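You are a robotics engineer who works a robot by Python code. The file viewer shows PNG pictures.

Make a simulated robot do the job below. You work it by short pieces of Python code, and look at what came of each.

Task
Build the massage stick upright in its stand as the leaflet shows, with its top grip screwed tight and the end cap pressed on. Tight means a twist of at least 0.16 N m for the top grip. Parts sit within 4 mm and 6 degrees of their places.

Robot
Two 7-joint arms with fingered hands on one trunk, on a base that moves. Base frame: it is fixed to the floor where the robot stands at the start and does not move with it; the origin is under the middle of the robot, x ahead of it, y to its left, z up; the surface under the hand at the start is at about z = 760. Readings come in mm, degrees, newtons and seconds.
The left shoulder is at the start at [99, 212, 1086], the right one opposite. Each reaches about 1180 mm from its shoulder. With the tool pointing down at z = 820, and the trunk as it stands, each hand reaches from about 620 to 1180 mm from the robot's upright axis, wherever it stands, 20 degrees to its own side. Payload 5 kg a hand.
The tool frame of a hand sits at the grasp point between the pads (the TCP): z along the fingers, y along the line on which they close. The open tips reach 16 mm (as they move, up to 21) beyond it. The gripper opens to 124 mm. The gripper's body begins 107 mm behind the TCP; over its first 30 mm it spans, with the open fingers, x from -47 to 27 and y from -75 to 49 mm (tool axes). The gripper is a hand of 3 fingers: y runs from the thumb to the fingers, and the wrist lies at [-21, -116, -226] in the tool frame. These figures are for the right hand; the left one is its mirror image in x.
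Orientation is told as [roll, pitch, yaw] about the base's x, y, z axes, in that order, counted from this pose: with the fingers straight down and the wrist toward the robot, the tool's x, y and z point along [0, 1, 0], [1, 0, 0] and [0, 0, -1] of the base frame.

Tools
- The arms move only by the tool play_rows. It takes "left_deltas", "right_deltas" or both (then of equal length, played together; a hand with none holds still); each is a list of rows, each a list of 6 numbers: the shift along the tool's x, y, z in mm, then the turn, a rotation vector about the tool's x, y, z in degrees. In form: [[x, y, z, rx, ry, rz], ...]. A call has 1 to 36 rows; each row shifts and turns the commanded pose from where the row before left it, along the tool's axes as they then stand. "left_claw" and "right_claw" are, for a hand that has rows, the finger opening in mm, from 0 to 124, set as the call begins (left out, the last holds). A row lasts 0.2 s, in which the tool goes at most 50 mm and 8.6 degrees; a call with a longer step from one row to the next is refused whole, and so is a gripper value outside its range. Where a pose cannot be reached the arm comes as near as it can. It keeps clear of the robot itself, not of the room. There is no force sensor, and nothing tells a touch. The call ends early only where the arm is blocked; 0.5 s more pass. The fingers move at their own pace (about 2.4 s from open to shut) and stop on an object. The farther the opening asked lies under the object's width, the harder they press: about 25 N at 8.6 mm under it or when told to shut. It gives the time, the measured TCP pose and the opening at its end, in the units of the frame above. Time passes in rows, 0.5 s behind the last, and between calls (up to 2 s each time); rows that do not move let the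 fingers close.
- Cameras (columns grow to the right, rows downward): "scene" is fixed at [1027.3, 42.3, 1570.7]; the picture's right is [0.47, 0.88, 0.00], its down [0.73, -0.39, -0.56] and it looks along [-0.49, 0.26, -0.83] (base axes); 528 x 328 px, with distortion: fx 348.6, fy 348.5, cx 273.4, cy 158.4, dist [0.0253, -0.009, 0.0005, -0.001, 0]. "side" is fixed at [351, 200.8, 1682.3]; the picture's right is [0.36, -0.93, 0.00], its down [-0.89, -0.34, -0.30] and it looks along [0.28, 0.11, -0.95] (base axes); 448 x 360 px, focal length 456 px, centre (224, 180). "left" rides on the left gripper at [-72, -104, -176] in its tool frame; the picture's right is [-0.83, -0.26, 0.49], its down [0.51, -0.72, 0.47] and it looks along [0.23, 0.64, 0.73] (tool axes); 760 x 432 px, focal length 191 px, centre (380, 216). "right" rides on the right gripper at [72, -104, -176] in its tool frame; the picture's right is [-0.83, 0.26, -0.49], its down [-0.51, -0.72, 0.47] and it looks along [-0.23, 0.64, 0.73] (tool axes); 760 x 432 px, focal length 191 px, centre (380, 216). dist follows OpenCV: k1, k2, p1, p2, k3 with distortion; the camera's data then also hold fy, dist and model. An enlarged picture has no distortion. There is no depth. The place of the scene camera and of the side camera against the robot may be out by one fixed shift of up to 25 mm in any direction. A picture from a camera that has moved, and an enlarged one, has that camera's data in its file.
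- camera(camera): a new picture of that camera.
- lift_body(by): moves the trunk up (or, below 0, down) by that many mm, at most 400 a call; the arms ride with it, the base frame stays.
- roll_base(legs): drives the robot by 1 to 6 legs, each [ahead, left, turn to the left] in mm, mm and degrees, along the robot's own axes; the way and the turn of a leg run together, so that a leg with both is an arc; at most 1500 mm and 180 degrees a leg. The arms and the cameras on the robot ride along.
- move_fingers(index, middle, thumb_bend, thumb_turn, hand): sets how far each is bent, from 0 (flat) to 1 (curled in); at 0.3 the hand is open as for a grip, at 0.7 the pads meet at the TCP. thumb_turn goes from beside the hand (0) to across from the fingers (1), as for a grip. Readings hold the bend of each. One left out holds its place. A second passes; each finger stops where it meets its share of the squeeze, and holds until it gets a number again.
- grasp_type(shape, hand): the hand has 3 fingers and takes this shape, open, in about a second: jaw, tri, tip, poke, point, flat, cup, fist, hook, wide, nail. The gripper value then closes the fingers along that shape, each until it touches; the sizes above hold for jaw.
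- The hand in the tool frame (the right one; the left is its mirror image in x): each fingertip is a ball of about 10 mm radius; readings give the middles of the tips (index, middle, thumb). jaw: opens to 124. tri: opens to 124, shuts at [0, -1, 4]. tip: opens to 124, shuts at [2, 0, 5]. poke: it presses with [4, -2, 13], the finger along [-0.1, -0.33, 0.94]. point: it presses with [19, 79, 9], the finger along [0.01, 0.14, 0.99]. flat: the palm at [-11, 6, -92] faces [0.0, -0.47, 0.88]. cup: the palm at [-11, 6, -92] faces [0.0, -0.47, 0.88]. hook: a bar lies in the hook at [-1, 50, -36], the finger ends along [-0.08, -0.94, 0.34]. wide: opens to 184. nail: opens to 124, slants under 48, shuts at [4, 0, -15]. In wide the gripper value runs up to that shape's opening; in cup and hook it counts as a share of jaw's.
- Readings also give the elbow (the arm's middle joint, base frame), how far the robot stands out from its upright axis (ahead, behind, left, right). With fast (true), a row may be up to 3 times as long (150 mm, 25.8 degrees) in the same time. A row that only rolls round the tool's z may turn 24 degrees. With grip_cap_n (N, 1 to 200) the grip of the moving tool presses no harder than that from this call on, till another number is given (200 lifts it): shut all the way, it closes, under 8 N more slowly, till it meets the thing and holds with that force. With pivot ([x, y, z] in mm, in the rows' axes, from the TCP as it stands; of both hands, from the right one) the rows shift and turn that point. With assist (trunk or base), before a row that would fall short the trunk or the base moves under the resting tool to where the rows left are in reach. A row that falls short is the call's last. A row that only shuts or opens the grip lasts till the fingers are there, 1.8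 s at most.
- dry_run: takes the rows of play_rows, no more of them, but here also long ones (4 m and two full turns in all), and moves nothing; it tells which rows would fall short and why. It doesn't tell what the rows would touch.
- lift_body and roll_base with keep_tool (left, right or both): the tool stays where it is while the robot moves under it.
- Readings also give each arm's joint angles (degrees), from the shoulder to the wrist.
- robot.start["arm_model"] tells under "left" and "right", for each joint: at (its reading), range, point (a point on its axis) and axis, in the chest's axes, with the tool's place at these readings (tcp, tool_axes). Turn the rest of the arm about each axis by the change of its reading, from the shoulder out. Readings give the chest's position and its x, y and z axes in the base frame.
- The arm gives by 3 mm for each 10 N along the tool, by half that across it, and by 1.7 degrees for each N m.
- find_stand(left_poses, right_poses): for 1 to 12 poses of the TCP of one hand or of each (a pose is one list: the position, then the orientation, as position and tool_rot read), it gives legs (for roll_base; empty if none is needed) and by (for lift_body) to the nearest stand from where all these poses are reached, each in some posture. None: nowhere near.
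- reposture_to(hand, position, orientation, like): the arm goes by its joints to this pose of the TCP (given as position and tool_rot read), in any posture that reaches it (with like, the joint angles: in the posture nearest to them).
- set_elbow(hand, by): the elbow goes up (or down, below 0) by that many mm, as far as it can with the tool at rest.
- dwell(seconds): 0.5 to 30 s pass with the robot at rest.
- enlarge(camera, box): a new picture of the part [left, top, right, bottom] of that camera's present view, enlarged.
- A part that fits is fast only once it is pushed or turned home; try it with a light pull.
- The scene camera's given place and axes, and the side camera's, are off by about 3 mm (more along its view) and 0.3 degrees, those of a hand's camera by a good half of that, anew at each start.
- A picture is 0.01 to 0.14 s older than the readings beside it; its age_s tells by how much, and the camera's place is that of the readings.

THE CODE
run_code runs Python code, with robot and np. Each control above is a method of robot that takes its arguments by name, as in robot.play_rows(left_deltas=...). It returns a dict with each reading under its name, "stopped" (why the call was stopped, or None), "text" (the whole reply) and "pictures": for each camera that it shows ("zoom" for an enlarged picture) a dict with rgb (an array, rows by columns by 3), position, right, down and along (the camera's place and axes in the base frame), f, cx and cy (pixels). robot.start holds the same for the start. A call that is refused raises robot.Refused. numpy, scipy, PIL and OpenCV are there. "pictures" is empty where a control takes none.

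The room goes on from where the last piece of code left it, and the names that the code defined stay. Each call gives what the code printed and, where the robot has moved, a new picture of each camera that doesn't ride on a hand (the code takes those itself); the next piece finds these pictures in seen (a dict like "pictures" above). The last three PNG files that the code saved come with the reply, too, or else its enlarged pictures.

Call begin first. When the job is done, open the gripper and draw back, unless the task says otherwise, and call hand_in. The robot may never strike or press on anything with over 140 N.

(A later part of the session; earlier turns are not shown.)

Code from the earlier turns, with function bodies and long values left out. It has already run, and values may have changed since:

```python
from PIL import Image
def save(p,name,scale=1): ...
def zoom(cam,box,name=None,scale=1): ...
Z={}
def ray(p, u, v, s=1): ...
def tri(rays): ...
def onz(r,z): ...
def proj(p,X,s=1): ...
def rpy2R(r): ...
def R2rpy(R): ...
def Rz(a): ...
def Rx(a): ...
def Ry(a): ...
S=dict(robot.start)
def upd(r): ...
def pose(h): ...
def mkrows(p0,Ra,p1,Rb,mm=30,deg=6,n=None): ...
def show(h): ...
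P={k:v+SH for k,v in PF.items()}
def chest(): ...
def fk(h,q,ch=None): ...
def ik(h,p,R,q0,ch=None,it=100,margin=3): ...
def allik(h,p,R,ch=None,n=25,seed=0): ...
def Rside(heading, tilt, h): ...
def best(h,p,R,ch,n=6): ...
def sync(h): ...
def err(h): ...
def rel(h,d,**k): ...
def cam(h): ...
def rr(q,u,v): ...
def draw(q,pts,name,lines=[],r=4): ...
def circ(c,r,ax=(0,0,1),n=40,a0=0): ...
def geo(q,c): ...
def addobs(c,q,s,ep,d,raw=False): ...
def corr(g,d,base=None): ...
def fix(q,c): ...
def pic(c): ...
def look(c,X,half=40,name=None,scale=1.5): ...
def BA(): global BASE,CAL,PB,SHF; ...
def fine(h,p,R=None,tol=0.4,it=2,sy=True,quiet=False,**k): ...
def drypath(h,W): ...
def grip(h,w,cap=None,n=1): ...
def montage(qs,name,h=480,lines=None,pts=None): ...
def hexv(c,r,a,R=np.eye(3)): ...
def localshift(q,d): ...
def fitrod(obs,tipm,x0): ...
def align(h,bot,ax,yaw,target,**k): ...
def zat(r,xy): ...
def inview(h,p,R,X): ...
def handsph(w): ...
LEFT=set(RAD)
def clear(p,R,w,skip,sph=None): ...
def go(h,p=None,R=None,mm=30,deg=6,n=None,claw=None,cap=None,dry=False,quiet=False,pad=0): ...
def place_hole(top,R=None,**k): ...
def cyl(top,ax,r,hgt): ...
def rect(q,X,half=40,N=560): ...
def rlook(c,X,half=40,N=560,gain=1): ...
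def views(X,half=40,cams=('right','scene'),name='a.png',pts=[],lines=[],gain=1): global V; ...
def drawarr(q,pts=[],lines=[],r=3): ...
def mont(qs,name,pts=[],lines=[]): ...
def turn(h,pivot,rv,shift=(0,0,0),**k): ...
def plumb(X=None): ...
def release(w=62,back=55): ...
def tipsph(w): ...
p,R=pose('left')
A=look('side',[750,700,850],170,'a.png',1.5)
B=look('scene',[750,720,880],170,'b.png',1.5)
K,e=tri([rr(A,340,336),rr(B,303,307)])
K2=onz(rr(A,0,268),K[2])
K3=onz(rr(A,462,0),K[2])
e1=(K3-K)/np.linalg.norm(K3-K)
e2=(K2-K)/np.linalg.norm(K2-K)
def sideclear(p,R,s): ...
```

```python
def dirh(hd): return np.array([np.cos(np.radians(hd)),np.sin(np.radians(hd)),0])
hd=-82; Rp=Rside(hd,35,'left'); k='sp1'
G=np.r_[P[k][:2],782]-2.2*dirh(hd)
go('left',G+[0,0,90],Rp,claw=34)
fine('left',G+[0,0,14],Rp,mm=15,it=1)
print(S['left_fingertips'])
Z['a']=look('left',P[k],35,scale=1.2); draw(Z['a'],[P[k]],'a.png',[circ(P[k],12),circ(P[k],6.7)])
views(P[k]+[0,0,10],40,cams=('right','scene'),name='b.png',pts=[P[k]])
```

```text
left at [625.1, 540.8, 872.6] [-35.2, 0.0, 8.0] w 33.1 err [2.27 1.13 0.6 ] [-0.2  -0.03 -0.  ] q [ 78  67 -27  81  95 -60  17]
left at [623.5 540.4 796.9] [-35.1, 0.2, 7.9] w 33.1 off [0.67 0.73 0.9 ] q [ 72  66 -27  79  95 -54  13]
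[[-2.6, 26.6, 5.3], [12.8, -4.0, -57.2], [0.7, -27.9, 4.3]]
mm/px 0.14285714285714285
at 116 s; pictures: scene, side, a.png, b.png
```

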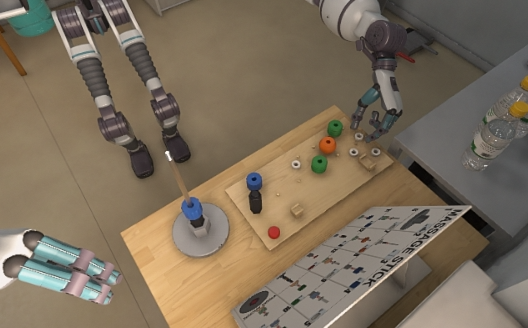

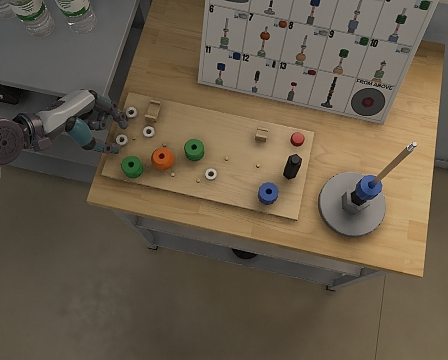

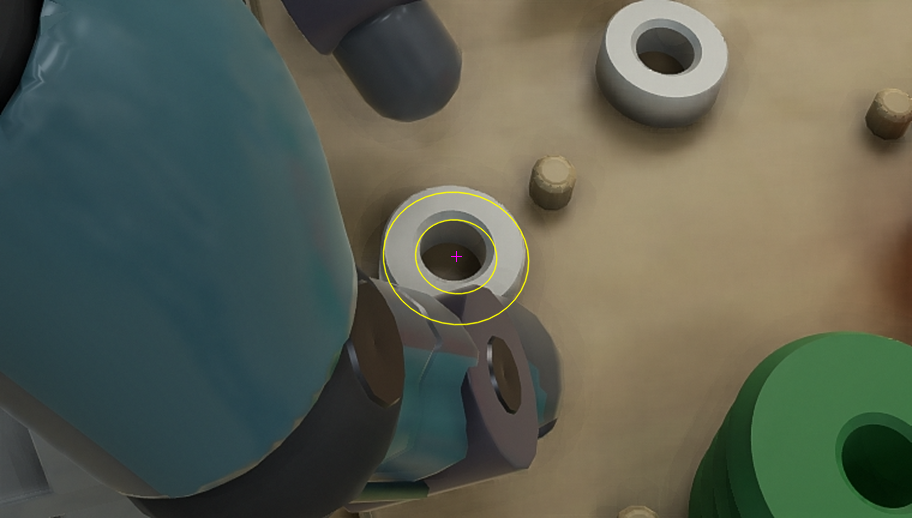

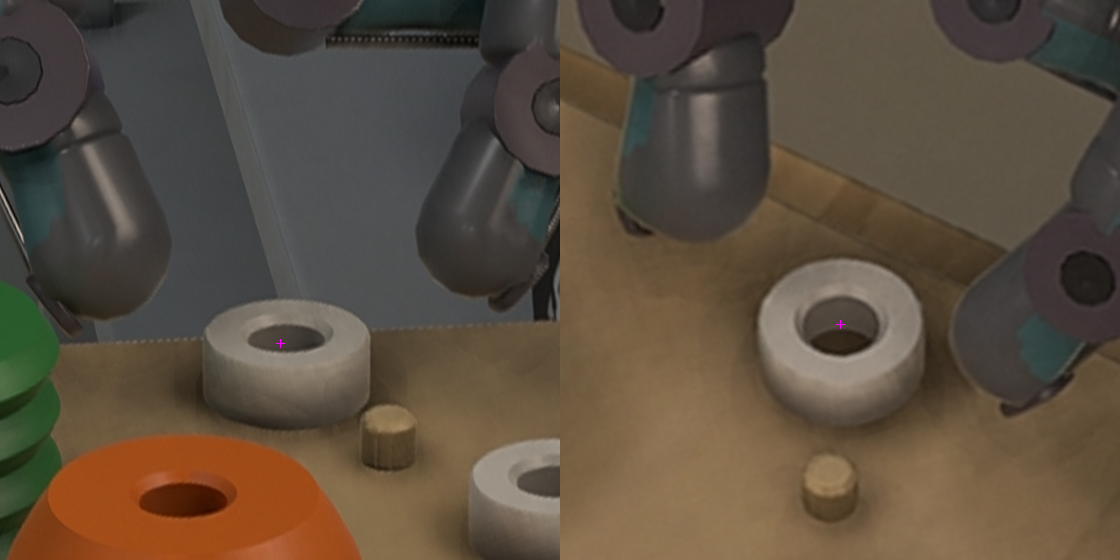

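```python
c1=onz(rr(Z['a'],454,246),779.3); print(c1)
G=np.r_[(P[k][:2]+c1[:2])/2,782]-2.9*dirh(hd)
fine('left',G+[0,0,4],Rp,mm=5,it=1); sync('left')
for i in range(4):
    rel('left',[0,0,-1.5])
    if err('left')[0][2]>1.2: break
views(P[k]+[0,0,3],35,cams=('right','scene'),name='b.png',pts=[P[k]])
```

```text
[624.96 537.62 779.3 ]
left at [622.6 540.  786. ] [-34.6, -0.2, 8.0] w 36.5 off [-1.05 -0.43  0.  ] q [ 71  66 -28  79  95 -53  13]
left at [622.3, 540.3, 786.4] [-34.7, -0.1, 8.0] w 33.3 err [-0.3  0.3  1.9] [-0.11  0.09 -0.  ] q [ 71  66 -28  79  95 -53  13]
mm/px 0.125
at 118 s; pictures: scene, side, b.png
```

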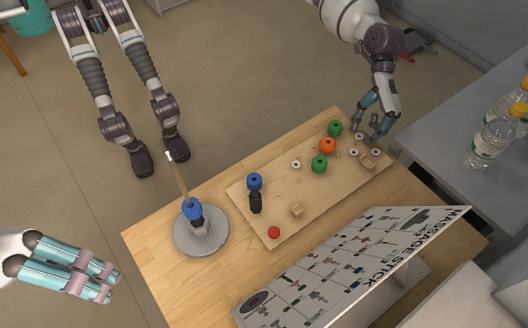

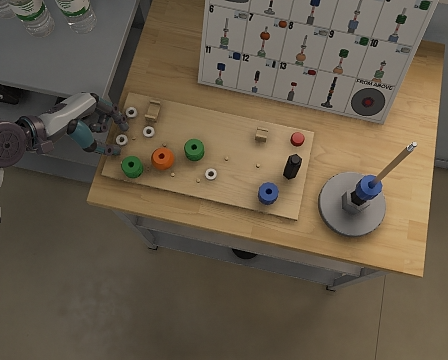

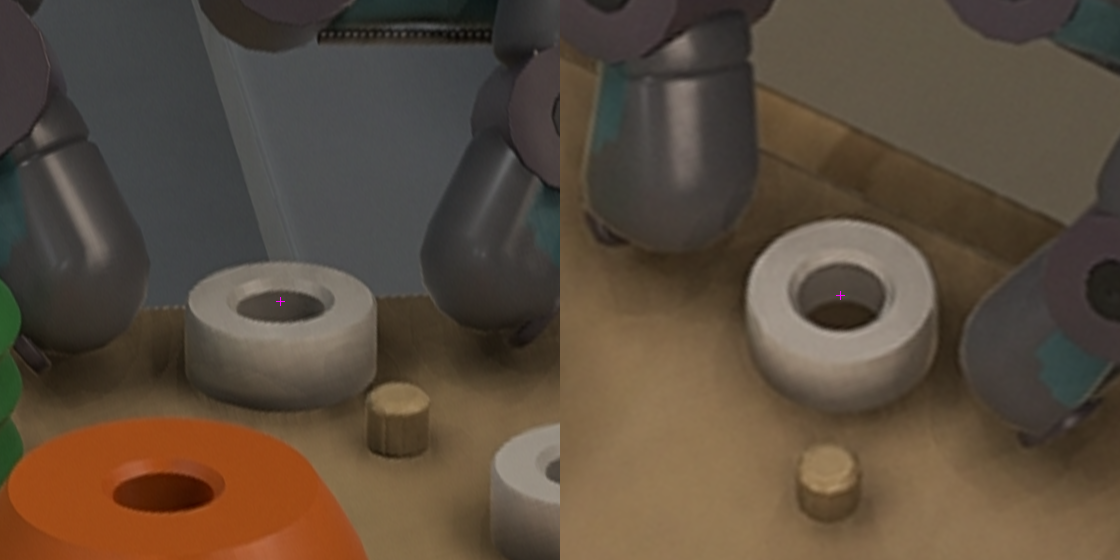

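```python
rel('left',[0.8,0,-3]); print(S['left_fingertips'])
views(P[k]+[0,0,3],35,cams=('right','scene'),name='b.png',pts=[P[k]])
```

```text
left at [623.8, 541.5, 786.9] [-34.7, 0.1, 7.9] w 33.8 err [0.4 1.5 5.4] [-0.14  0.28 -0.1 ] q [ 72  66 -28  79  95 -54  13]
[[-2.6, 26.6, 5.3], [12.8, -4.0, -57.2], [-1.0, -28.4, 4.3]]
mm/px 0.125
at 118 s; pictures: scene, side, b.png
```

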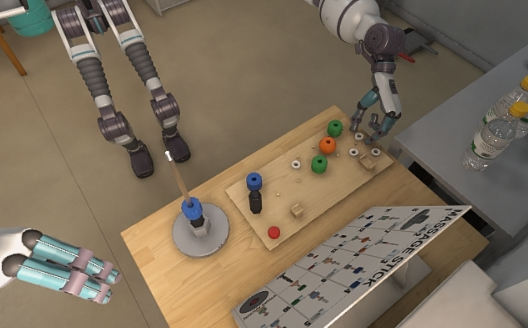

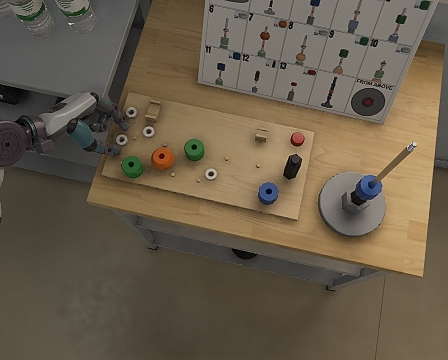

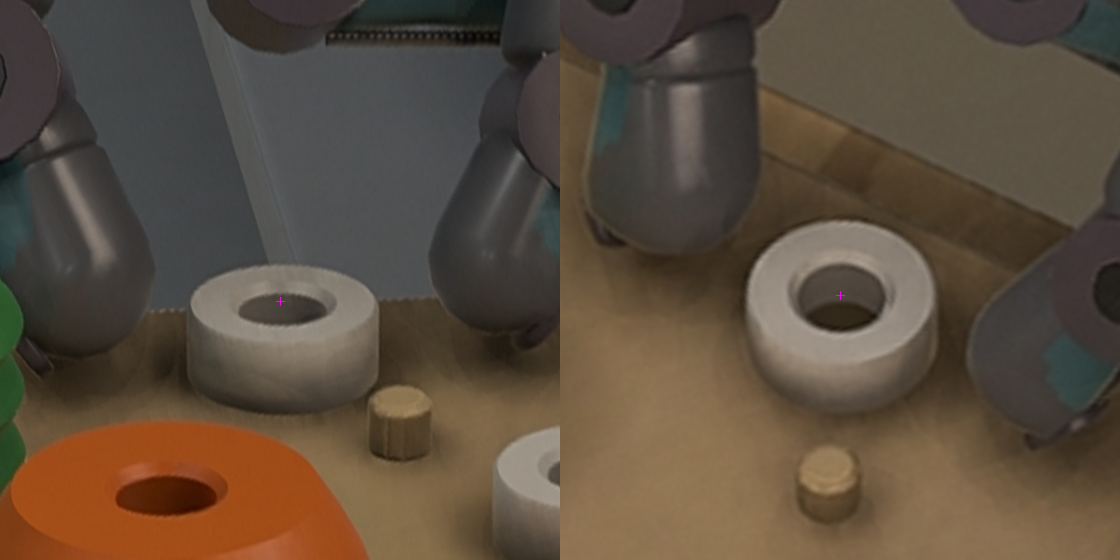

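```python
rel('left',[0,0,4.2]); grip('left',0,cap=6,n=5)
a=rlook('right',P[k]+[0,0,3],35)
rel('left',[0,0,9],mm=3); print(S['left_fingertips'])
b=rlook('right',P[k]+[0,0,3],35); mont([a,b],'a.png',[P[k]])
Z['a']=look('left',P[k],35,'b.png',scale=1.2)
```

```text
left at [623.9, 539.6, 787.8] [-34.7, 0.1, 7.9] w 35.8 err [ 0.5 -0.4  2.1] [-0.14  0.28 -0.1 ] q [ 72  66 -28  79  95 -54  13]
left w 16.4 tips [[-2.6, 15.0, 5.2], [11.9, -4.6, -67.4], [-2.5, -20.7, 4.2]] p [625.0, 539.0, 785.9] [-34.7, -0.3, 7.9]
left at [624.6, 538.5, 792.9] [-34.6, -0.3, 7.9] w 10.2 err [ 1.2 -1.5 -1.8] [ 0.01 -0.1  -0.1 ] q [ 72  66 -28  79  95 -54  13]
[[-3.0, 11.8, 4.7], [12.4, -4.2, -66.1], [-0.9, -16.0, 3.0]]
at 123 s; pictures: scene, side, a.png, b.png
```

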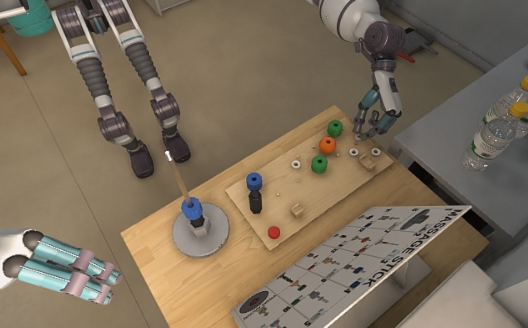

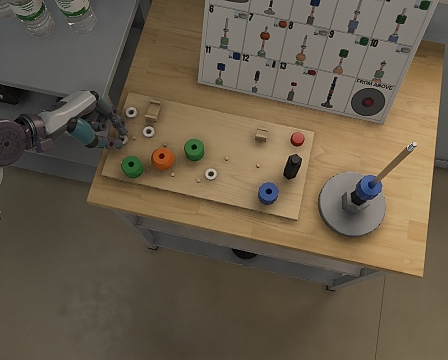

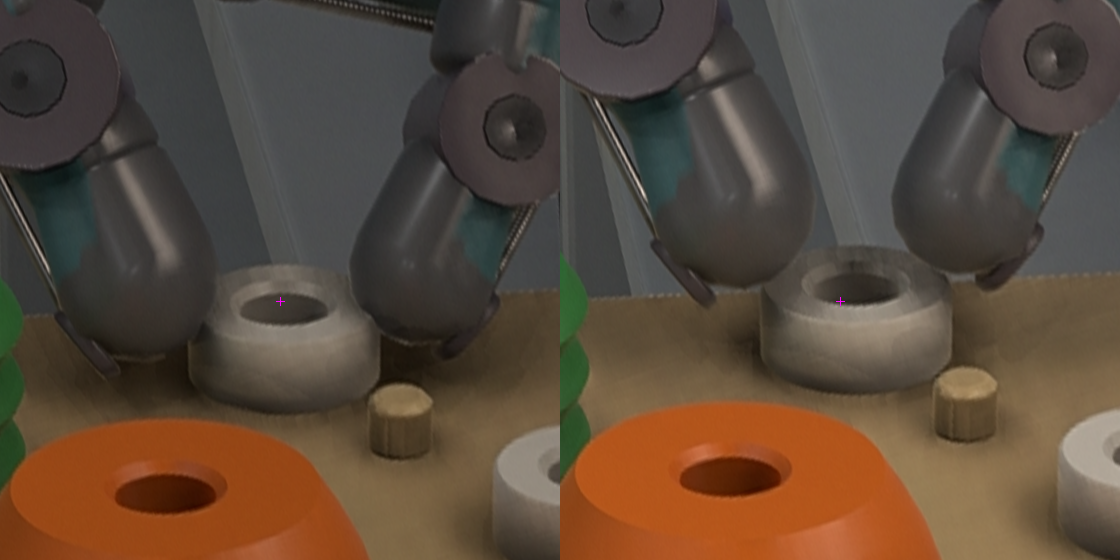

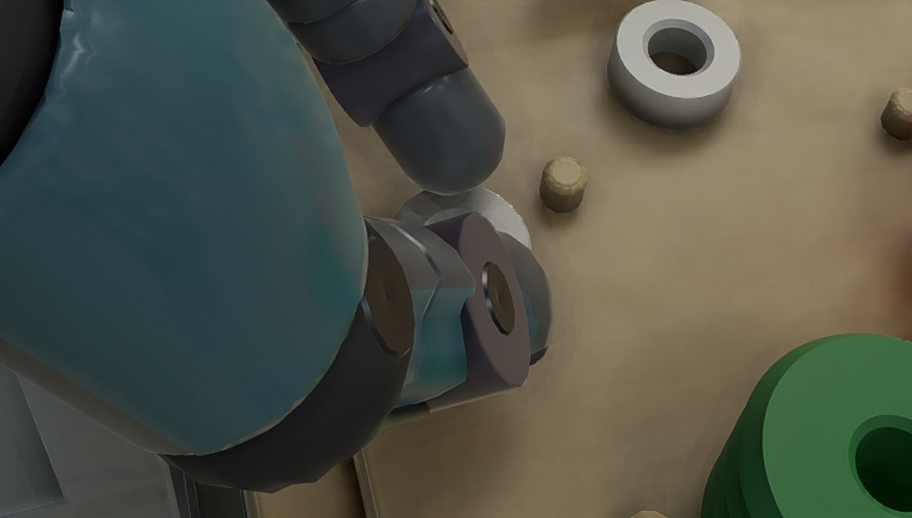

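```python
sync('left'); rel('left',[0,-20,90],claw=34)
r=upd(robot.grasp_type(shape='nail',hand='left')); print(S['left_fingertips'],S['left_width'])
grip('left',34,n=3); p,R=pose('left')
a=rlook('right',p+[0,0,5],40); ta=[p+R@np.array(t) for t in S['left_fingertips']]; ia=drawarr(a,ta+[p]); ia2=drawarr(rlook('scene',p,40),ta+[p])
grip('left',24,n=3); p,R=pose('left')
b=rlook('right',p+[0,0,5],40); tb=[p+R@np.array(t) for t in S['left_fingertips']]; ib=drawarr(b,tb+[p]); ib2=drawarr(rlook('scene',p,40),tb+[p])
Image.fromarray(np.concatenate([ia,ib],1)).save('a.png'); Image.fromarray(np.concatenate([ia2,ib2],1)).save('b.png')
```

```text
left at [623.2, 518.5, 882.4] [-34.5, -0.1, 7.9] w 32.2 err [-1.4  0.  -0.5] [0.07 0.21 0.  ] q [ 78  67 -27  84  92 -60  21]
[[0.5, 68.7, 3.3], [11.8, -4.2, -56.5], [-0.7, -71.4, 2.7]] 119.7
left w 33.1 tips [[-3.9, 27.0, -14.0], [13.5, -4.7, -57.1], [-2.5, -27.7, -15.9]] p [623.3, 518.9, 882.4] [-34.6, -0.2, 7.9]
left w 23.8 tips [[-5.0, 22.2, -14.0], [13.5, -4.7, -57.1], [-3.0, -22.6, -17.1]] p [623.3, 518.8, 882.4] [-34.6, -0.2, 7.9]
at 129 s; pictures: scene, side, a.png, b.png
```

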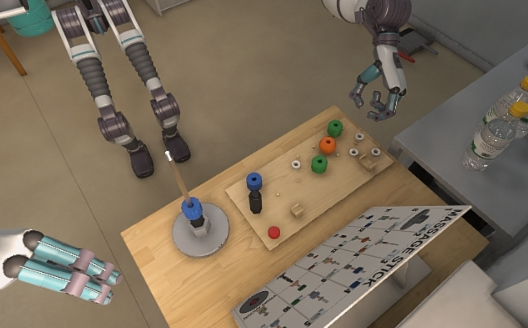

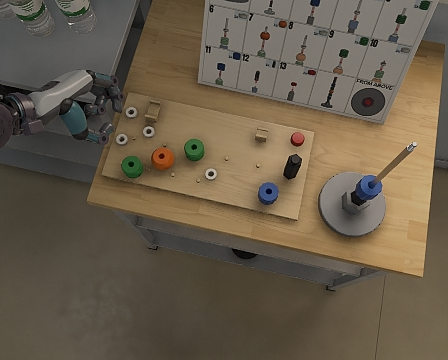

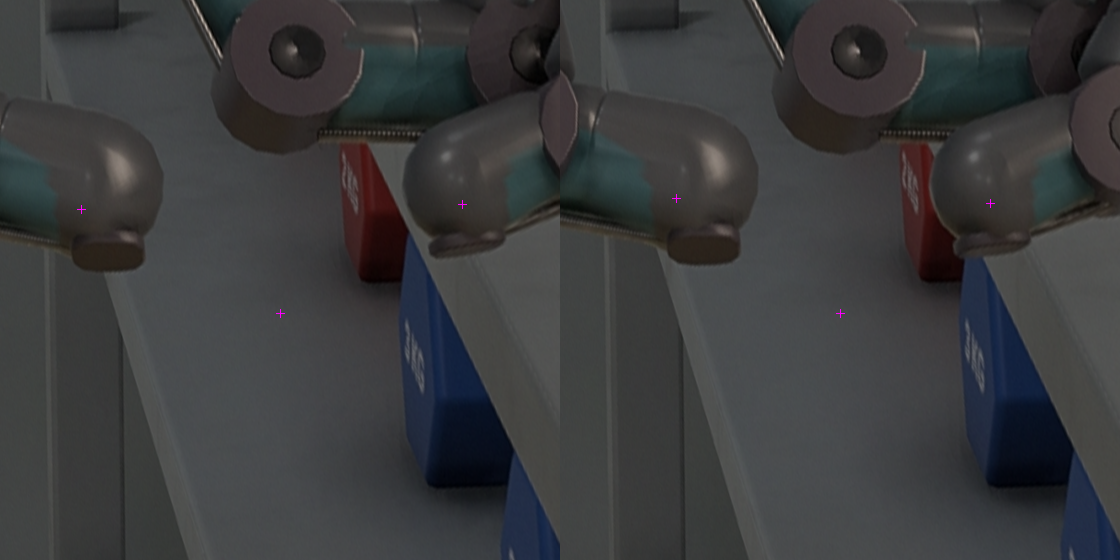

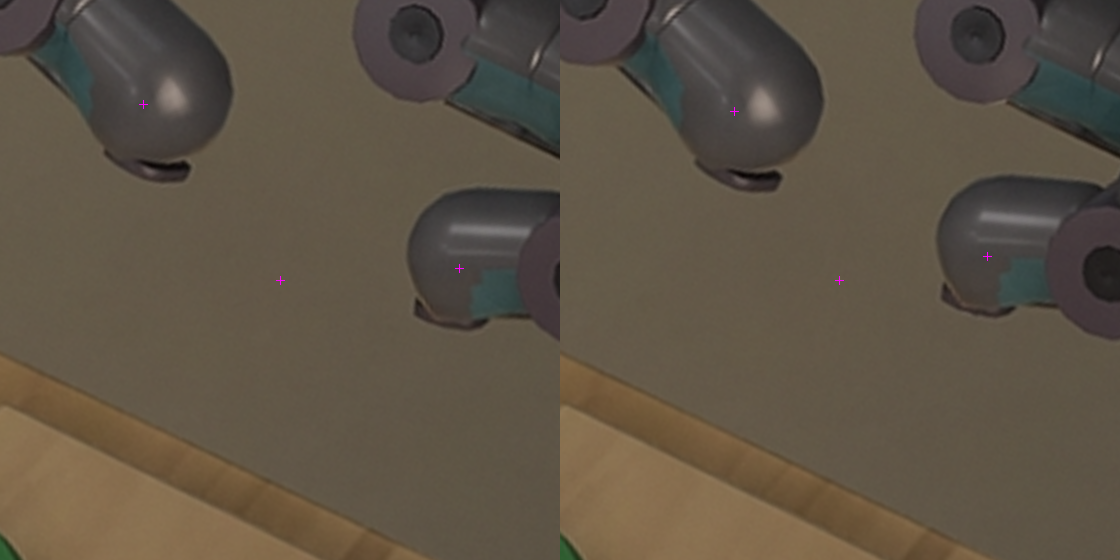

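```python
grip('left',32,n=3); p,R=pose('left')
V=[rlook(c,p+[0,10,25],75,N=620) for c in ('right','scene')]; mont(V,'a.png')
V.append(rlook('side',p+[0,10,25],75,N=620)); mont(V[2:],'b.png')
```

```text
left w 31.4 tips [[-4.8, 26.5, -14.0], [13.5, -4.7, -57.1], [-3.4, -26.1, -16.8]] p [623.3, 518.8, 882.4] [-34.6, -0.2, 7.9]
at 130 s; pictures: scene, side, a.png, b.png
```

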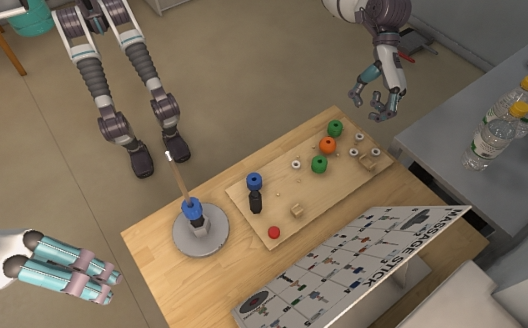

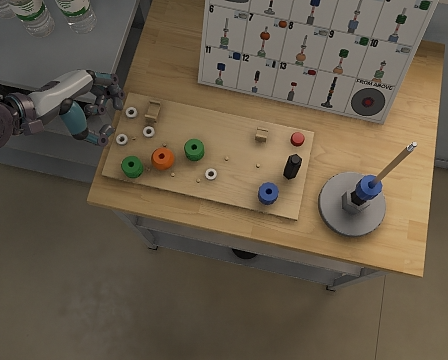

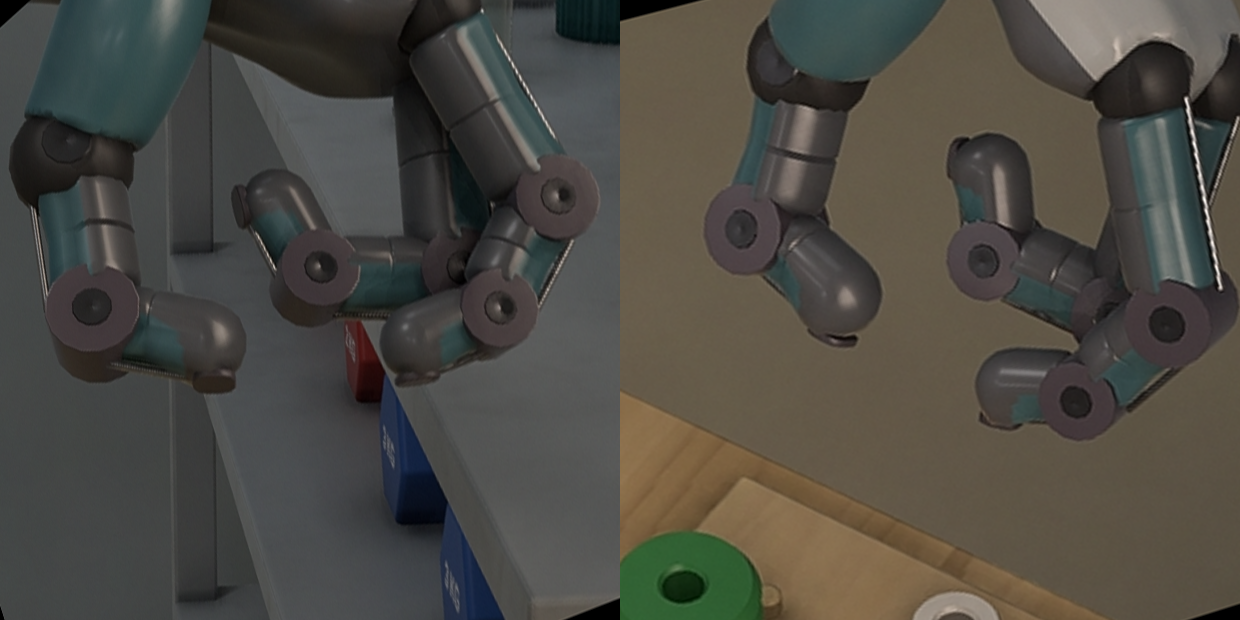

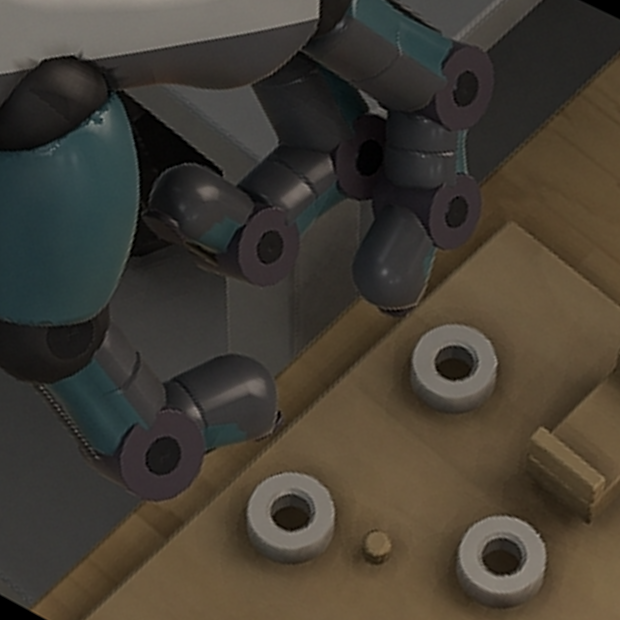

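```python
J={}
for n,a,b,c in [('iDIP',(501,307),(1076,402),(456,211)),('iPIP',(560,196),(1166,324),(465,88)),('mDIP',(321,265),(983,260),(269,246)),('mPIP',(461,266),None,(369,155)),('tIP',(91,307),(741,228),(163,456)),('tMCP',(64,141),(770,72),(72,338)),('ttip',(207,337),(840,292),(235,395)),('itip',(415,338),(1012,383),(391,270)),('tnail',(213,385),(838,341),None),('inail',(417,380),(995,422),None)]:
    rs=[rr(V[0],*a)]+([rr(V[1],b[0]-620,b[1])] if b else [])+([rr(V[2],*c)] if c else [])
    X,e=tri(rs); J[n]=R.T@(X-p); print(n,J[n],e,'height',round(X[2]-p[2],1))
```

```text
iDIP [-12.23  46.71 -22.57] [0.7, 0.58, 0.69] height 25.7
iPIP [-15.27  62.88 -49.54] [0.79, 0.43, 0.77] height 49.7
mDIP [  4.78   5.83 -40.66] [0.69, 0.57, 0.68] height 30.8
mPIP [  5.92  41.18 -40.12] [0.06, 0.06] height 29.8
tIP [-10.53 -51.68 -27.05] [0.42, 0.38, 0.41] height 28.1
tMCP [-12.08 -56.11 -68.22] [1.21, 2.0, 1.11] height 62.8
ttip [ -2.97 -24.34 -20.58] [0.96, 0.54, 0.98] height 18.5
itip [ -4.87  26.71 -17.94] [0.53, 0.57, 0.44] height 17.6
tnail [ -1.79 -21.99  -8.74] [1.08, 1.08] height 8.1
inail [-5.77 26.38 -7.4 ] [0.27, 0.27] height 9.5
at 130 s; pictures: none, as the robot has not moved
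```

```python
def chain(F):
    out=[]
    for f in F:
        f=np.array(f,float)
        for a,b in zip(f[:-1],f[1:]): out+=[a+(b-a)*t for t in np.linspace(0,1,6)]
    return out
NS=np.array(chain([[(-4.8,26.7,-17.5,10),(-2,46.7,-22.6,11.5),(-5,63,-49.5,13),(-15,40,-95,14)],[(13.5,-4.7,-57,10),(14,6,-40.7,12),(15,41,-40,13),(12,55,-95,14)],[(-3,-24.5,-20,11.5),(0,-51.7,-27,13.5),(0,-56,-68,15),(-5,-20,-110,22)]])+[(5,10,-110,35),(10,-30,-135,40),(21,-90,-195,50),(21,-116,-226,60),(-72,-104,-176,25)],float)
PIN=np.array([-4,0,-7.5])
for k in ['sp4','sp2','sp1','sp3']:
    o=[]
    for yaw in range(-90,91,10):
        R=rpy2R([0,0,yaw]); p=np.r_[P[k][:2],769]-R@PIN; c=clear(p,R,0,k,NS)
        if c[0]>-1.5: o.append((yaw,float(c[0]),c[1],float(sideclear(p,R,NS))))
    print(k,o)
```

```text
sp4 [(-80, 4.9, 'greenB', 189.4), (-70, 1.6, 'peg', 195.1), (-10, -0.2, 'peg', 244.5), (90, 1.8, 'greenB', 205.7)]
sp2 [(-90, 0.3, 'cradle', 50.2), (-80, -0.8, 'cradle', 53.3), (90, 0.2, 'peg', 44.0)]
sp1 [(-90, 3.9, 'peg', 43.8), (-80, -0.1, 'peg', 52.8), (-20, 1.5, 'peg', 54.0), (-10, 1.7, 'sp3', 47.1), (20, -0.0, 'peg', 33.0), (80, 1.8, 'greenA', 36.4), (90, 2.8, 'peg', 46.9)]
sp3 [(-30, 1.3, 'cradle', 34.3), (-20, 7.4, 'cradle', 36.9), (-10, 3.6, 'sp1', 35.1), (30, 0.5, 'peg', 16.9), (40, 1.1, 'peg', 11.9)]
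at 130 s; pictures: none, as the robot has not moved
```

```python
k='sp3'; Rp=rpy2R([0,0,-20]); G=np.r_[P[k][:2],769]-Rp@PIN
sync('left'); go('left',G+[0,0,90],Rp,claw=34)
fine('left',G+[0,0,16],Rp,mm=15,it=1)
print(S['left_fingertips']); p,R=pose('left')
Z['a']=look('left',P[k],35,scale=1.2); draw(Z['a'],[P[k]],'a.png',[circ(P[k],12),circ(P[k],6.7)])
views(P[k]+[0,0,8],50,cams=('right','scene'),name='b.png',pts=[P[k]]+[p+R@np.array(t) for t in S['left_fingertips']])
```

```text
left at [690.7, 551.5, 852.4] [-0.4, -0.2, -19.8] w 34.9 err [0.58 1.73 0.9 ] [-0.44 -0.05  0.2 ] q [ 96  56 -38  70  76 -71 -18]
left at [688.5 549.8 778.6] [-0.3, -0.3, -20.4] w 34.9 off [-1.62  0.03  1.1 ] q [ 90  56 -39  69  77 -65 -20]
[[-3.3, 26.6, -13.8], [13.5, -4.7, -57.1], [-3.0, -27.8, -16.9]]
mm/px 0.17857142857142858
at 134 s; pictures: scene, side, a.png, b.png
```

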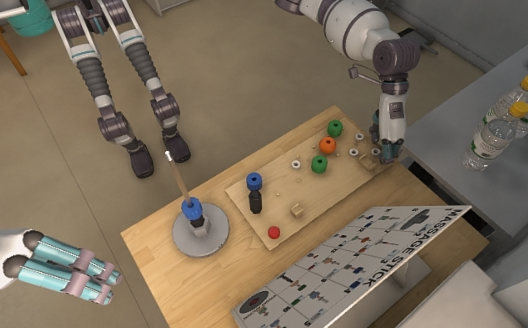

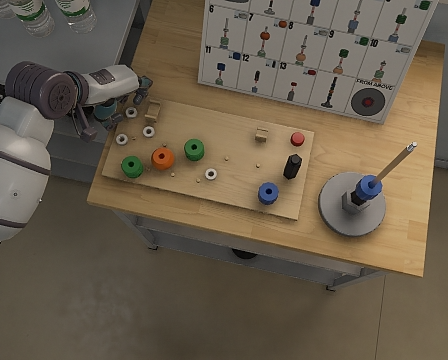

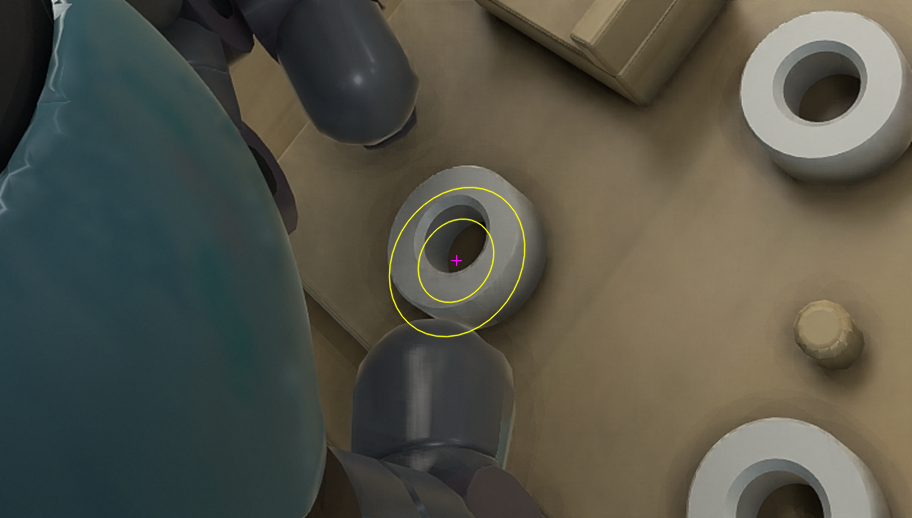

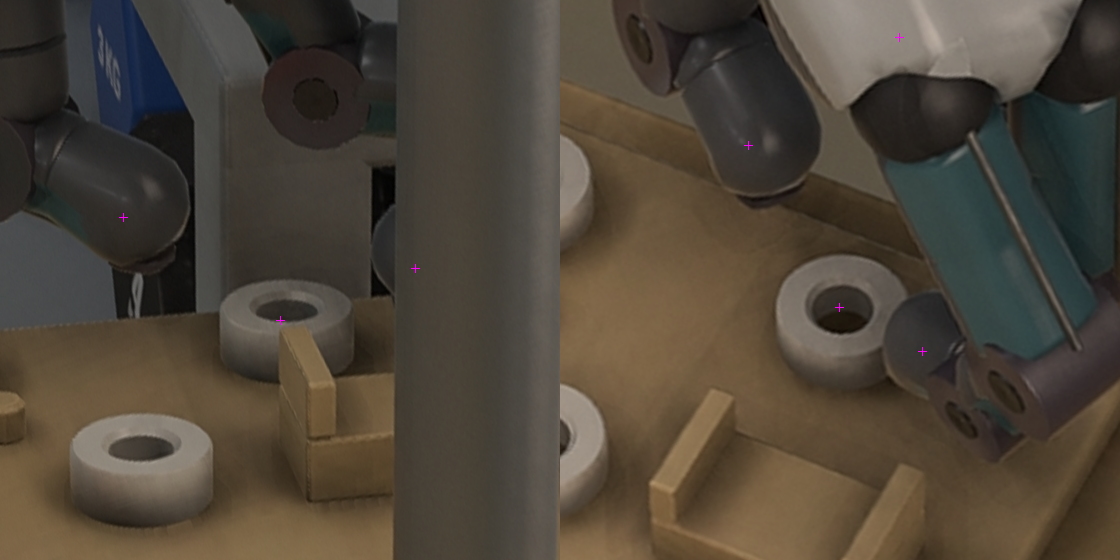

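```python
c1=onz(rr(Z['a'],452,233),779.3); print(c1,P[k])
G=np.r_[(P[k][:2]+c1[:2])/2,769]-Rp@PIN
def touch(z0,step=1.5,n=8,thr=2.2):
    sync('left')
    for i in range(n):
        rel('left',[0,0,-step],quiet=True); e=err('left')[0]; print(S['left_position'],e)
        if e[2]>thr: return True
fine('left',G+[0,0,5],Rp,mm=5,it=1); touch(0)
p,R=pose('left')
Z['a']=look('left',P[k],30,scale=1.2); draw(Z['a'],[p+R@[-4,0,-17.5]],'a.png',[])
views(P[k]+[0,0,3],40,cams=('right','scene'),name='b.png',pts=[P[k]])
```

```text
[692.7  543.65 779.3 ] [688.75 546.01 779.18]
left at [690.2 548.8 766.6] [-0.2, 0.3, -19.7] w 34.9 off [-1.89  0.21  0.1 ] q [ 90  55 -39  68  76 -65 -20]
[689.5, 548.9, 765.6] [-0.7  0.1  0.5]
[689.6, 548.6, 765.1] [-0.6 -0.2  1.5]
[689.3, 548.2, 765.6] [-0.9 -0.6  3.5]
mm/px 0.14285714285714285
at 137 s; pictures: scene, side, a.png, b.png
```

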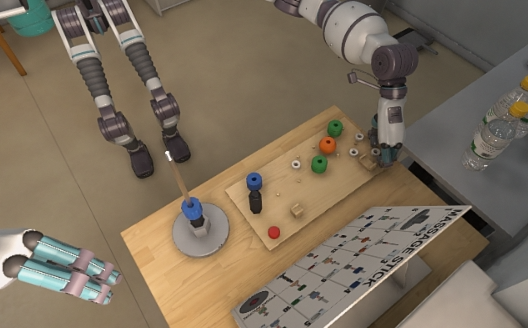

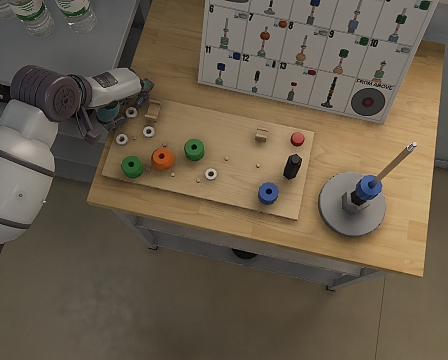

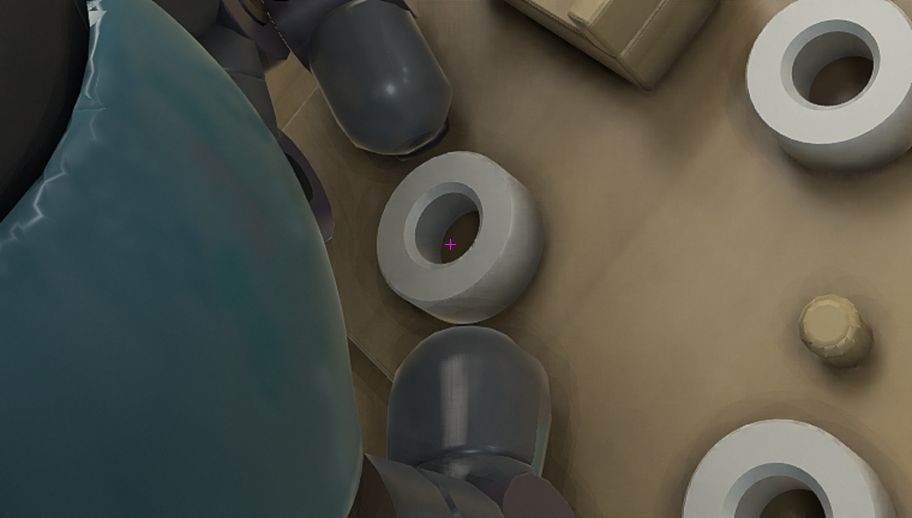

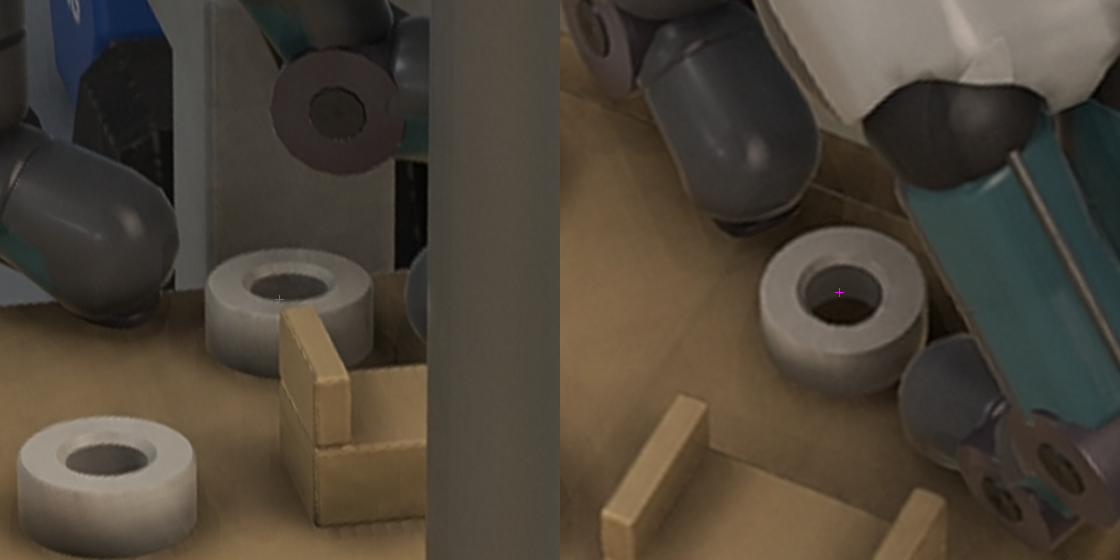

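```python
rel('left',np.array([0,0,5])+Rp@[-2,0,0]); rel('left',[0,0,-2.5])
grip('left',0,cap=5,n=4)
a=rlook('right',P[k]+[0,0,3],35)
rel('left',[0,0,16],mm=8); print(S['left_fingertips'])
b=rlook('right',P[k]+[0,0,8],35); mont([a,b],'a.png',[P[k]])
Z['a']=look('left',P[k]+[0,0,14],30,'b.png',scale=1.2)
```

```text
left at [688.8, 547.2, 766.8] [-0.3, 0.2, -19.8] w 34.0 err [-0.72  0.28 -0.3 ] [-0.13 -0.06 -0.1 ] q [ 90  55 -39  69  76 -65 -19]
left at [688.7, 548.0, 766.7] [-0.3, 0.1, -19.8] w 34.0 err [-0.82  1.08  2.1 ] [-0.16 -0.15 -0.1 ] q [ 90  55 -39  69  76 -65 -19]
left w 17.1 tips [[-5.1, 17.4, -15.1], [13.0, -4.4, -68.4], [-3.4, -21.5, -17.2]] p [688.5, 548.0, 766.2] [-0.3, 0.2, -19.8]
left at [688.1, 547.0, 781.9] [-0.2, 0.2, -19.8] w 13.5 err [-1.42  0.08  1.3 ] [-0.03 -0.09 -0.1 ] q [ 90  55 -39  69  76 -66 -19]
[[-6.3, 13.2, -16.7], [13.0, -3.7, -68.7], [-3.1, -17.8, -17.6]]
at 141 s; pictures: scene, side, a.png, b.png
```

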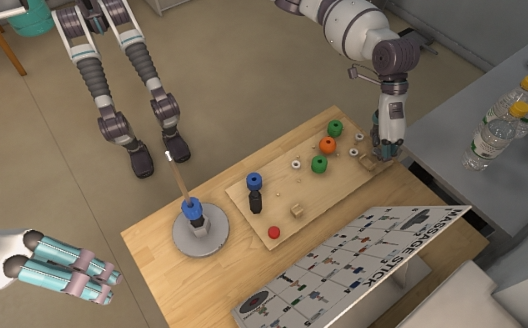

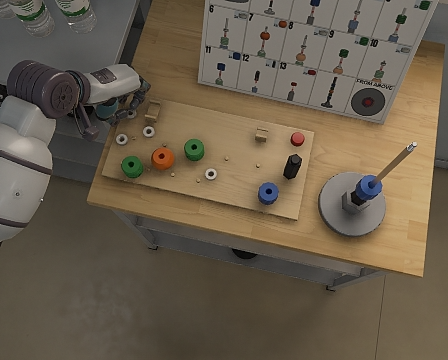

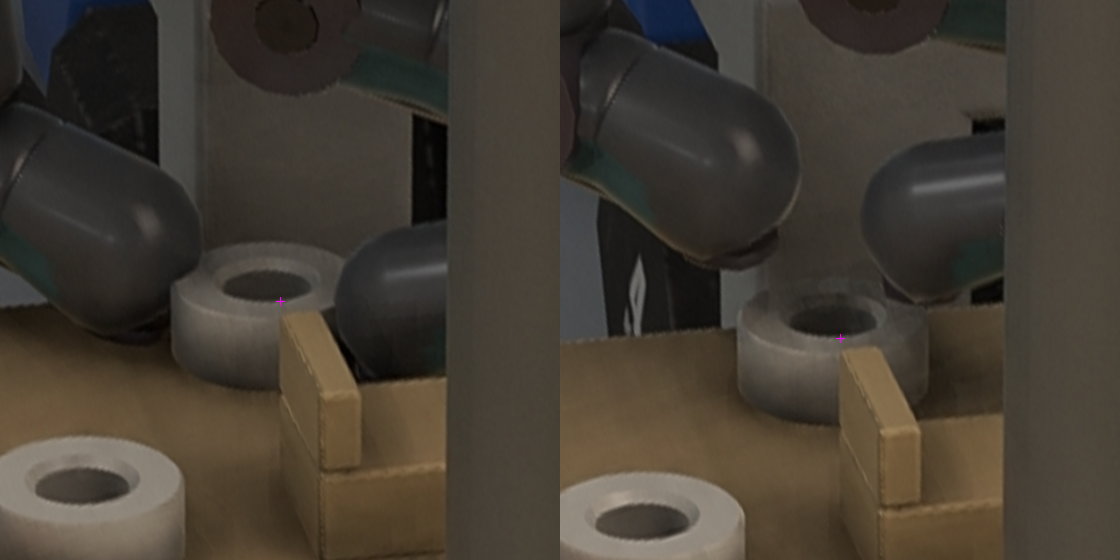

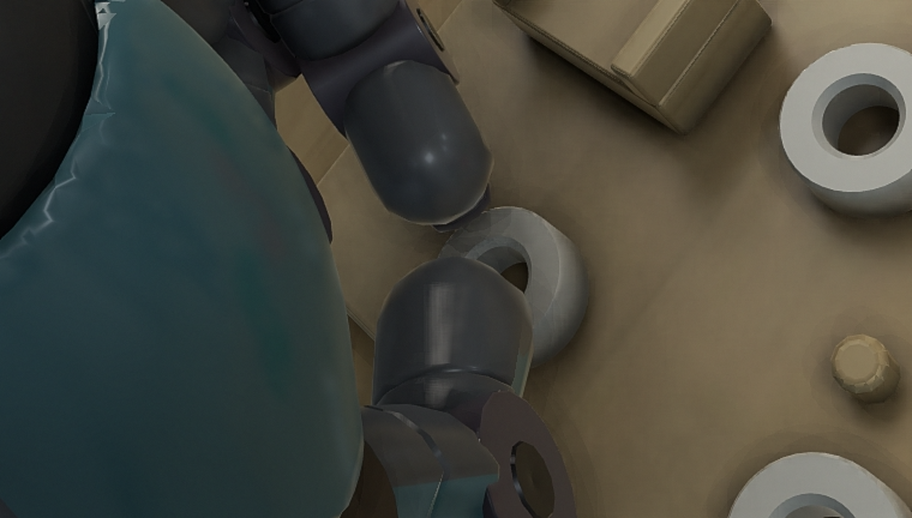

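```python
sync('left'); rel('left',[-20,-30,110],claw=34)
r=upd(robot.grasp_type(shape='tip',hand='left')); sync('left')
k='sp1'; hd=-86; Rp=Rside(hd,35,'left')
go('left',np.r_[P[k][:2],880],Rp,claw=34,pad=4)
views([620,530,779],90,cams=('side','scene'),name='a.png',pts=[P['sp1'],P['sp3'],P['sp2'],P['tray2']])
```

```text
left at [670.0, 518.4, 889.1] [-0.2, 0.2, -19.8] w 32.9 err [ 1.9  1.4 -2.8] [0. 0. 0.] q [ 96  58 -39  78  76 -74 -11]
left at [622.2, 537.0, 881.2] [-34.7, 0.1, 3.8] w 35.1 err [-0.94 -0.49  1.2 ] [ 0.29  0.12 -0.2 ] q [ 80  66 -27  79  96 -63  13]
mm/px 0.32142857142857145
at 146 s; pictures: scene, side, a.png
```

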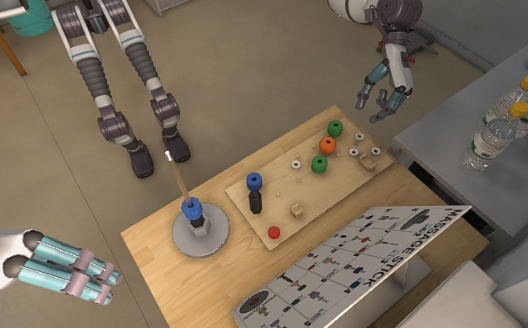

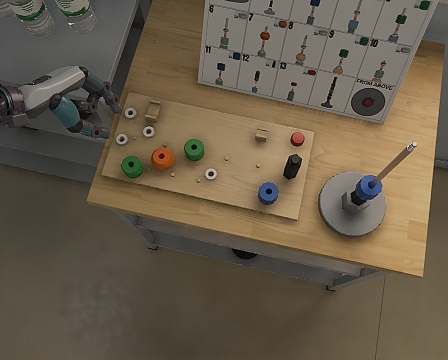

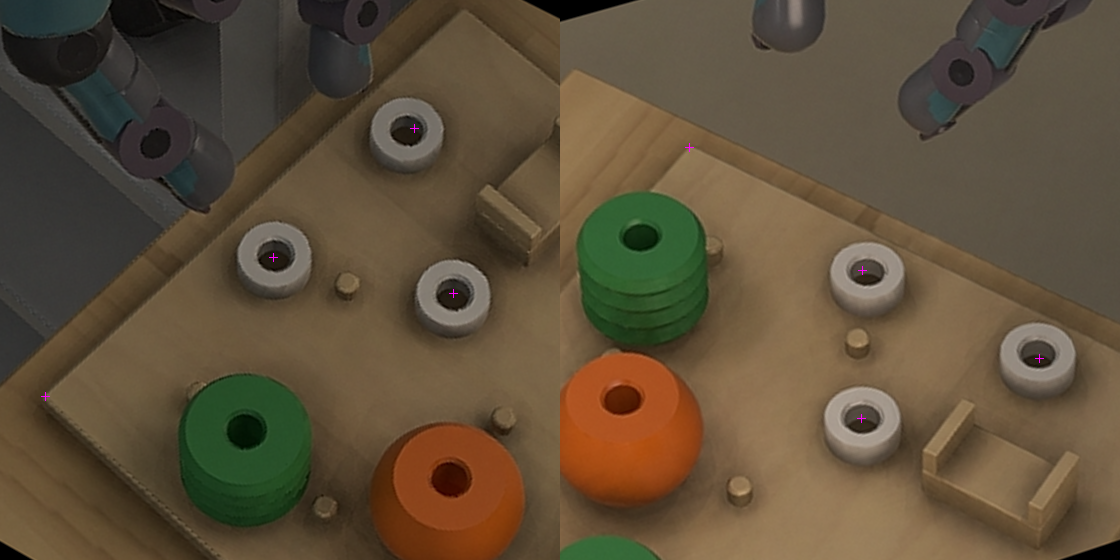

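```python
def loc2(a,b,z=779.2):
    X=[onz(rr(V[0],*a),z),onz(rr(V[1],b[0]-V[0]['rgb'].shape[1],b[1]),z)]; print(X); return np.mean(X,0)
P['sp1']=loc2((274,255),(867,270)); P['sp3']=loc2((406,129),(1038,354))
G=np.r_[P['sp1'][:2],788]-2.9*dirh(hd)
fine('left',G+[0,0,12],Rp,mm=15,it=1); fine('left',G,Rp,mm=4,it=1)
grip('left',21,cap=3,n=3)
CORN=np.array([552.8,536.7,779.2]); d=CORN-P['sp1']; d[2]=0
sync('left'); rel('left',d*0.5,mm=4)
views(P['sp1']+d*0.6,50,cams=('side','scene'),name='a.png',pts=[P['sp1']+d*0.5,CORN])
```

```text
[array([623.9 , 538.14, 779.2 ]), array([624.04, 538.68, 779.2 ])]
[array([686.4 , 547.69, 779.2 ]), array([687.21, 547.31, 779.2 ])]
left at [623.5 541.9 801.2] [-35.2, -0.2, 4.0] w 36.0 off [-0.27  0.59  1.2 ] q [ 73  64 -26  76  97 -58   8]
left at [624.3 541.1 788.3] [-34.5, 0.1, 4.1] w 36.0 off [ 0.53 -0.21  0.3 ] q [ 73  64 -28  76  98 -57   7]
left w 22.7 tips [[-2.1, 20.0, 4.9], [12.8, -5.5, -55.8], [-0.2, -21.3, 2.4]] p [624.4, 541.0, 788.2] [-34.6, 0.0, 4.1]
left at [588.1, 539.3, 789.1] [-34.5, -0.1, 4.1] w 22.7 err [-0.71 -0.84  0.9 ] [ 0.11 -0.09  0.  ] q [ 67  69 -25  83 101 -54   9]
mm/px 0.17857142857142858
at 154 s; pictures: scene, side, a.png
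```

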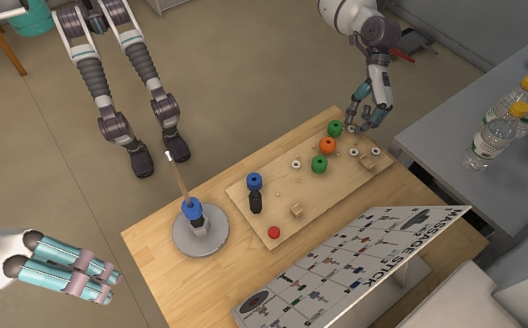

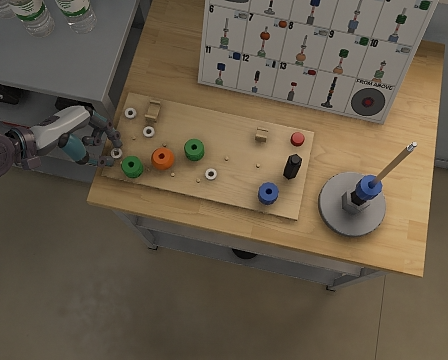

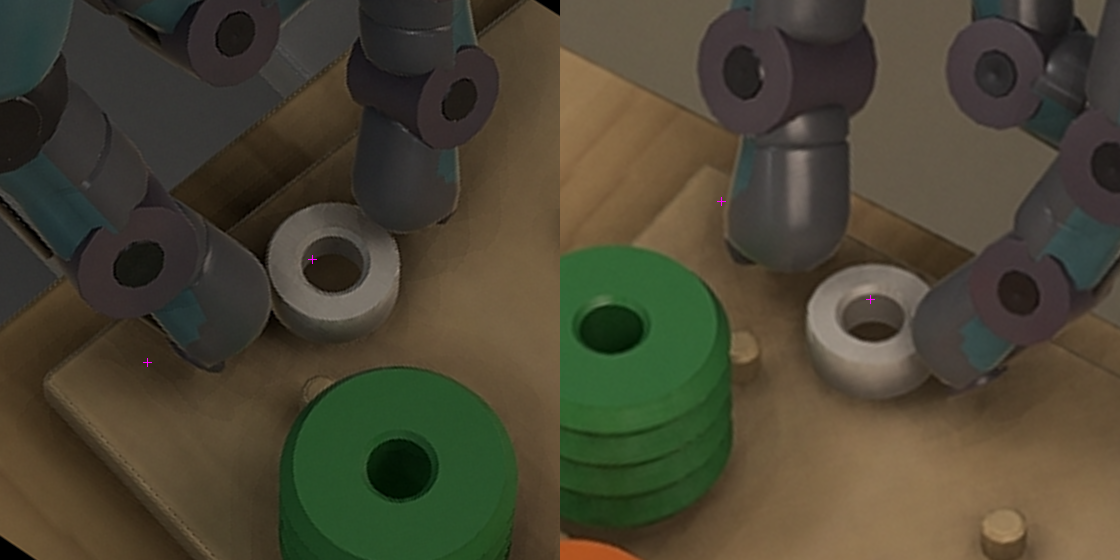

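```python
c=loc2((336,264),(872,313)); p,R=pose('left'); print(c,[p+R@np.array(t) for t in S['left_fingertips']])
grip('left',30,n=1)
G=np.r_[c[:2],787.5]-3.2*dirh(hd)+[0,-1.2,0]
fine('left',G,Rp,mm=4,it=1)
grip('left',16,cap=3,n=3)
d=CORN-c; d[2]=0
sync('left'); rel('left',d*0.55+[0,0.8,0],mm=4)
views(CORN+[15,0,0],50,cams=('side','scene'),name='a.png',pts=[c+d*0.55,CORN])
```

```text
[array([591.37, 534.56, 779.2 ]), array([590.68, 535.52, 779.2 ])]
[591.03 535.04 779.2 ] [array([608.38, 536.24, 786.29]), array([579.53, 580.95, 827.83]), array([566.97, 536.26, 787.2 ])]
left w 29.9 tips [[-0.8, 24.1, 5.6], [12.8, -5.5, -55.8], [0.0, -26.2, 3.6]] p [588.3, 539.5, 789.0] [-34.6, 0.1, 4.1]
left at [590.6 535.7 787.1] [-34.6, 0.1, 4.0] w 30.7 off [-0.21 -1.33 -0.4 ] q [ 67  69 -25  82 100 -54   9]
left w 22.2 tips [[-1.4, 18.2, 4.7], [13.3, -4.3, -63.8], [-1.2, -19.0, 3.2]] p [590.6, 535.7, 786.8] [-34.6, 0.1, 4.1]
left at [569.6, 538.2, 788.6] [-34.6, 0.0, 4.1] w 22.2 err [0.03 0.79 1.8 ] [ 0.01 -0.1   0.  ] q [ 63  72 -24  85 103 -51   9]
mm/px 0.17857142857142858
at 159 s; pictures: scene, side, a.png
```

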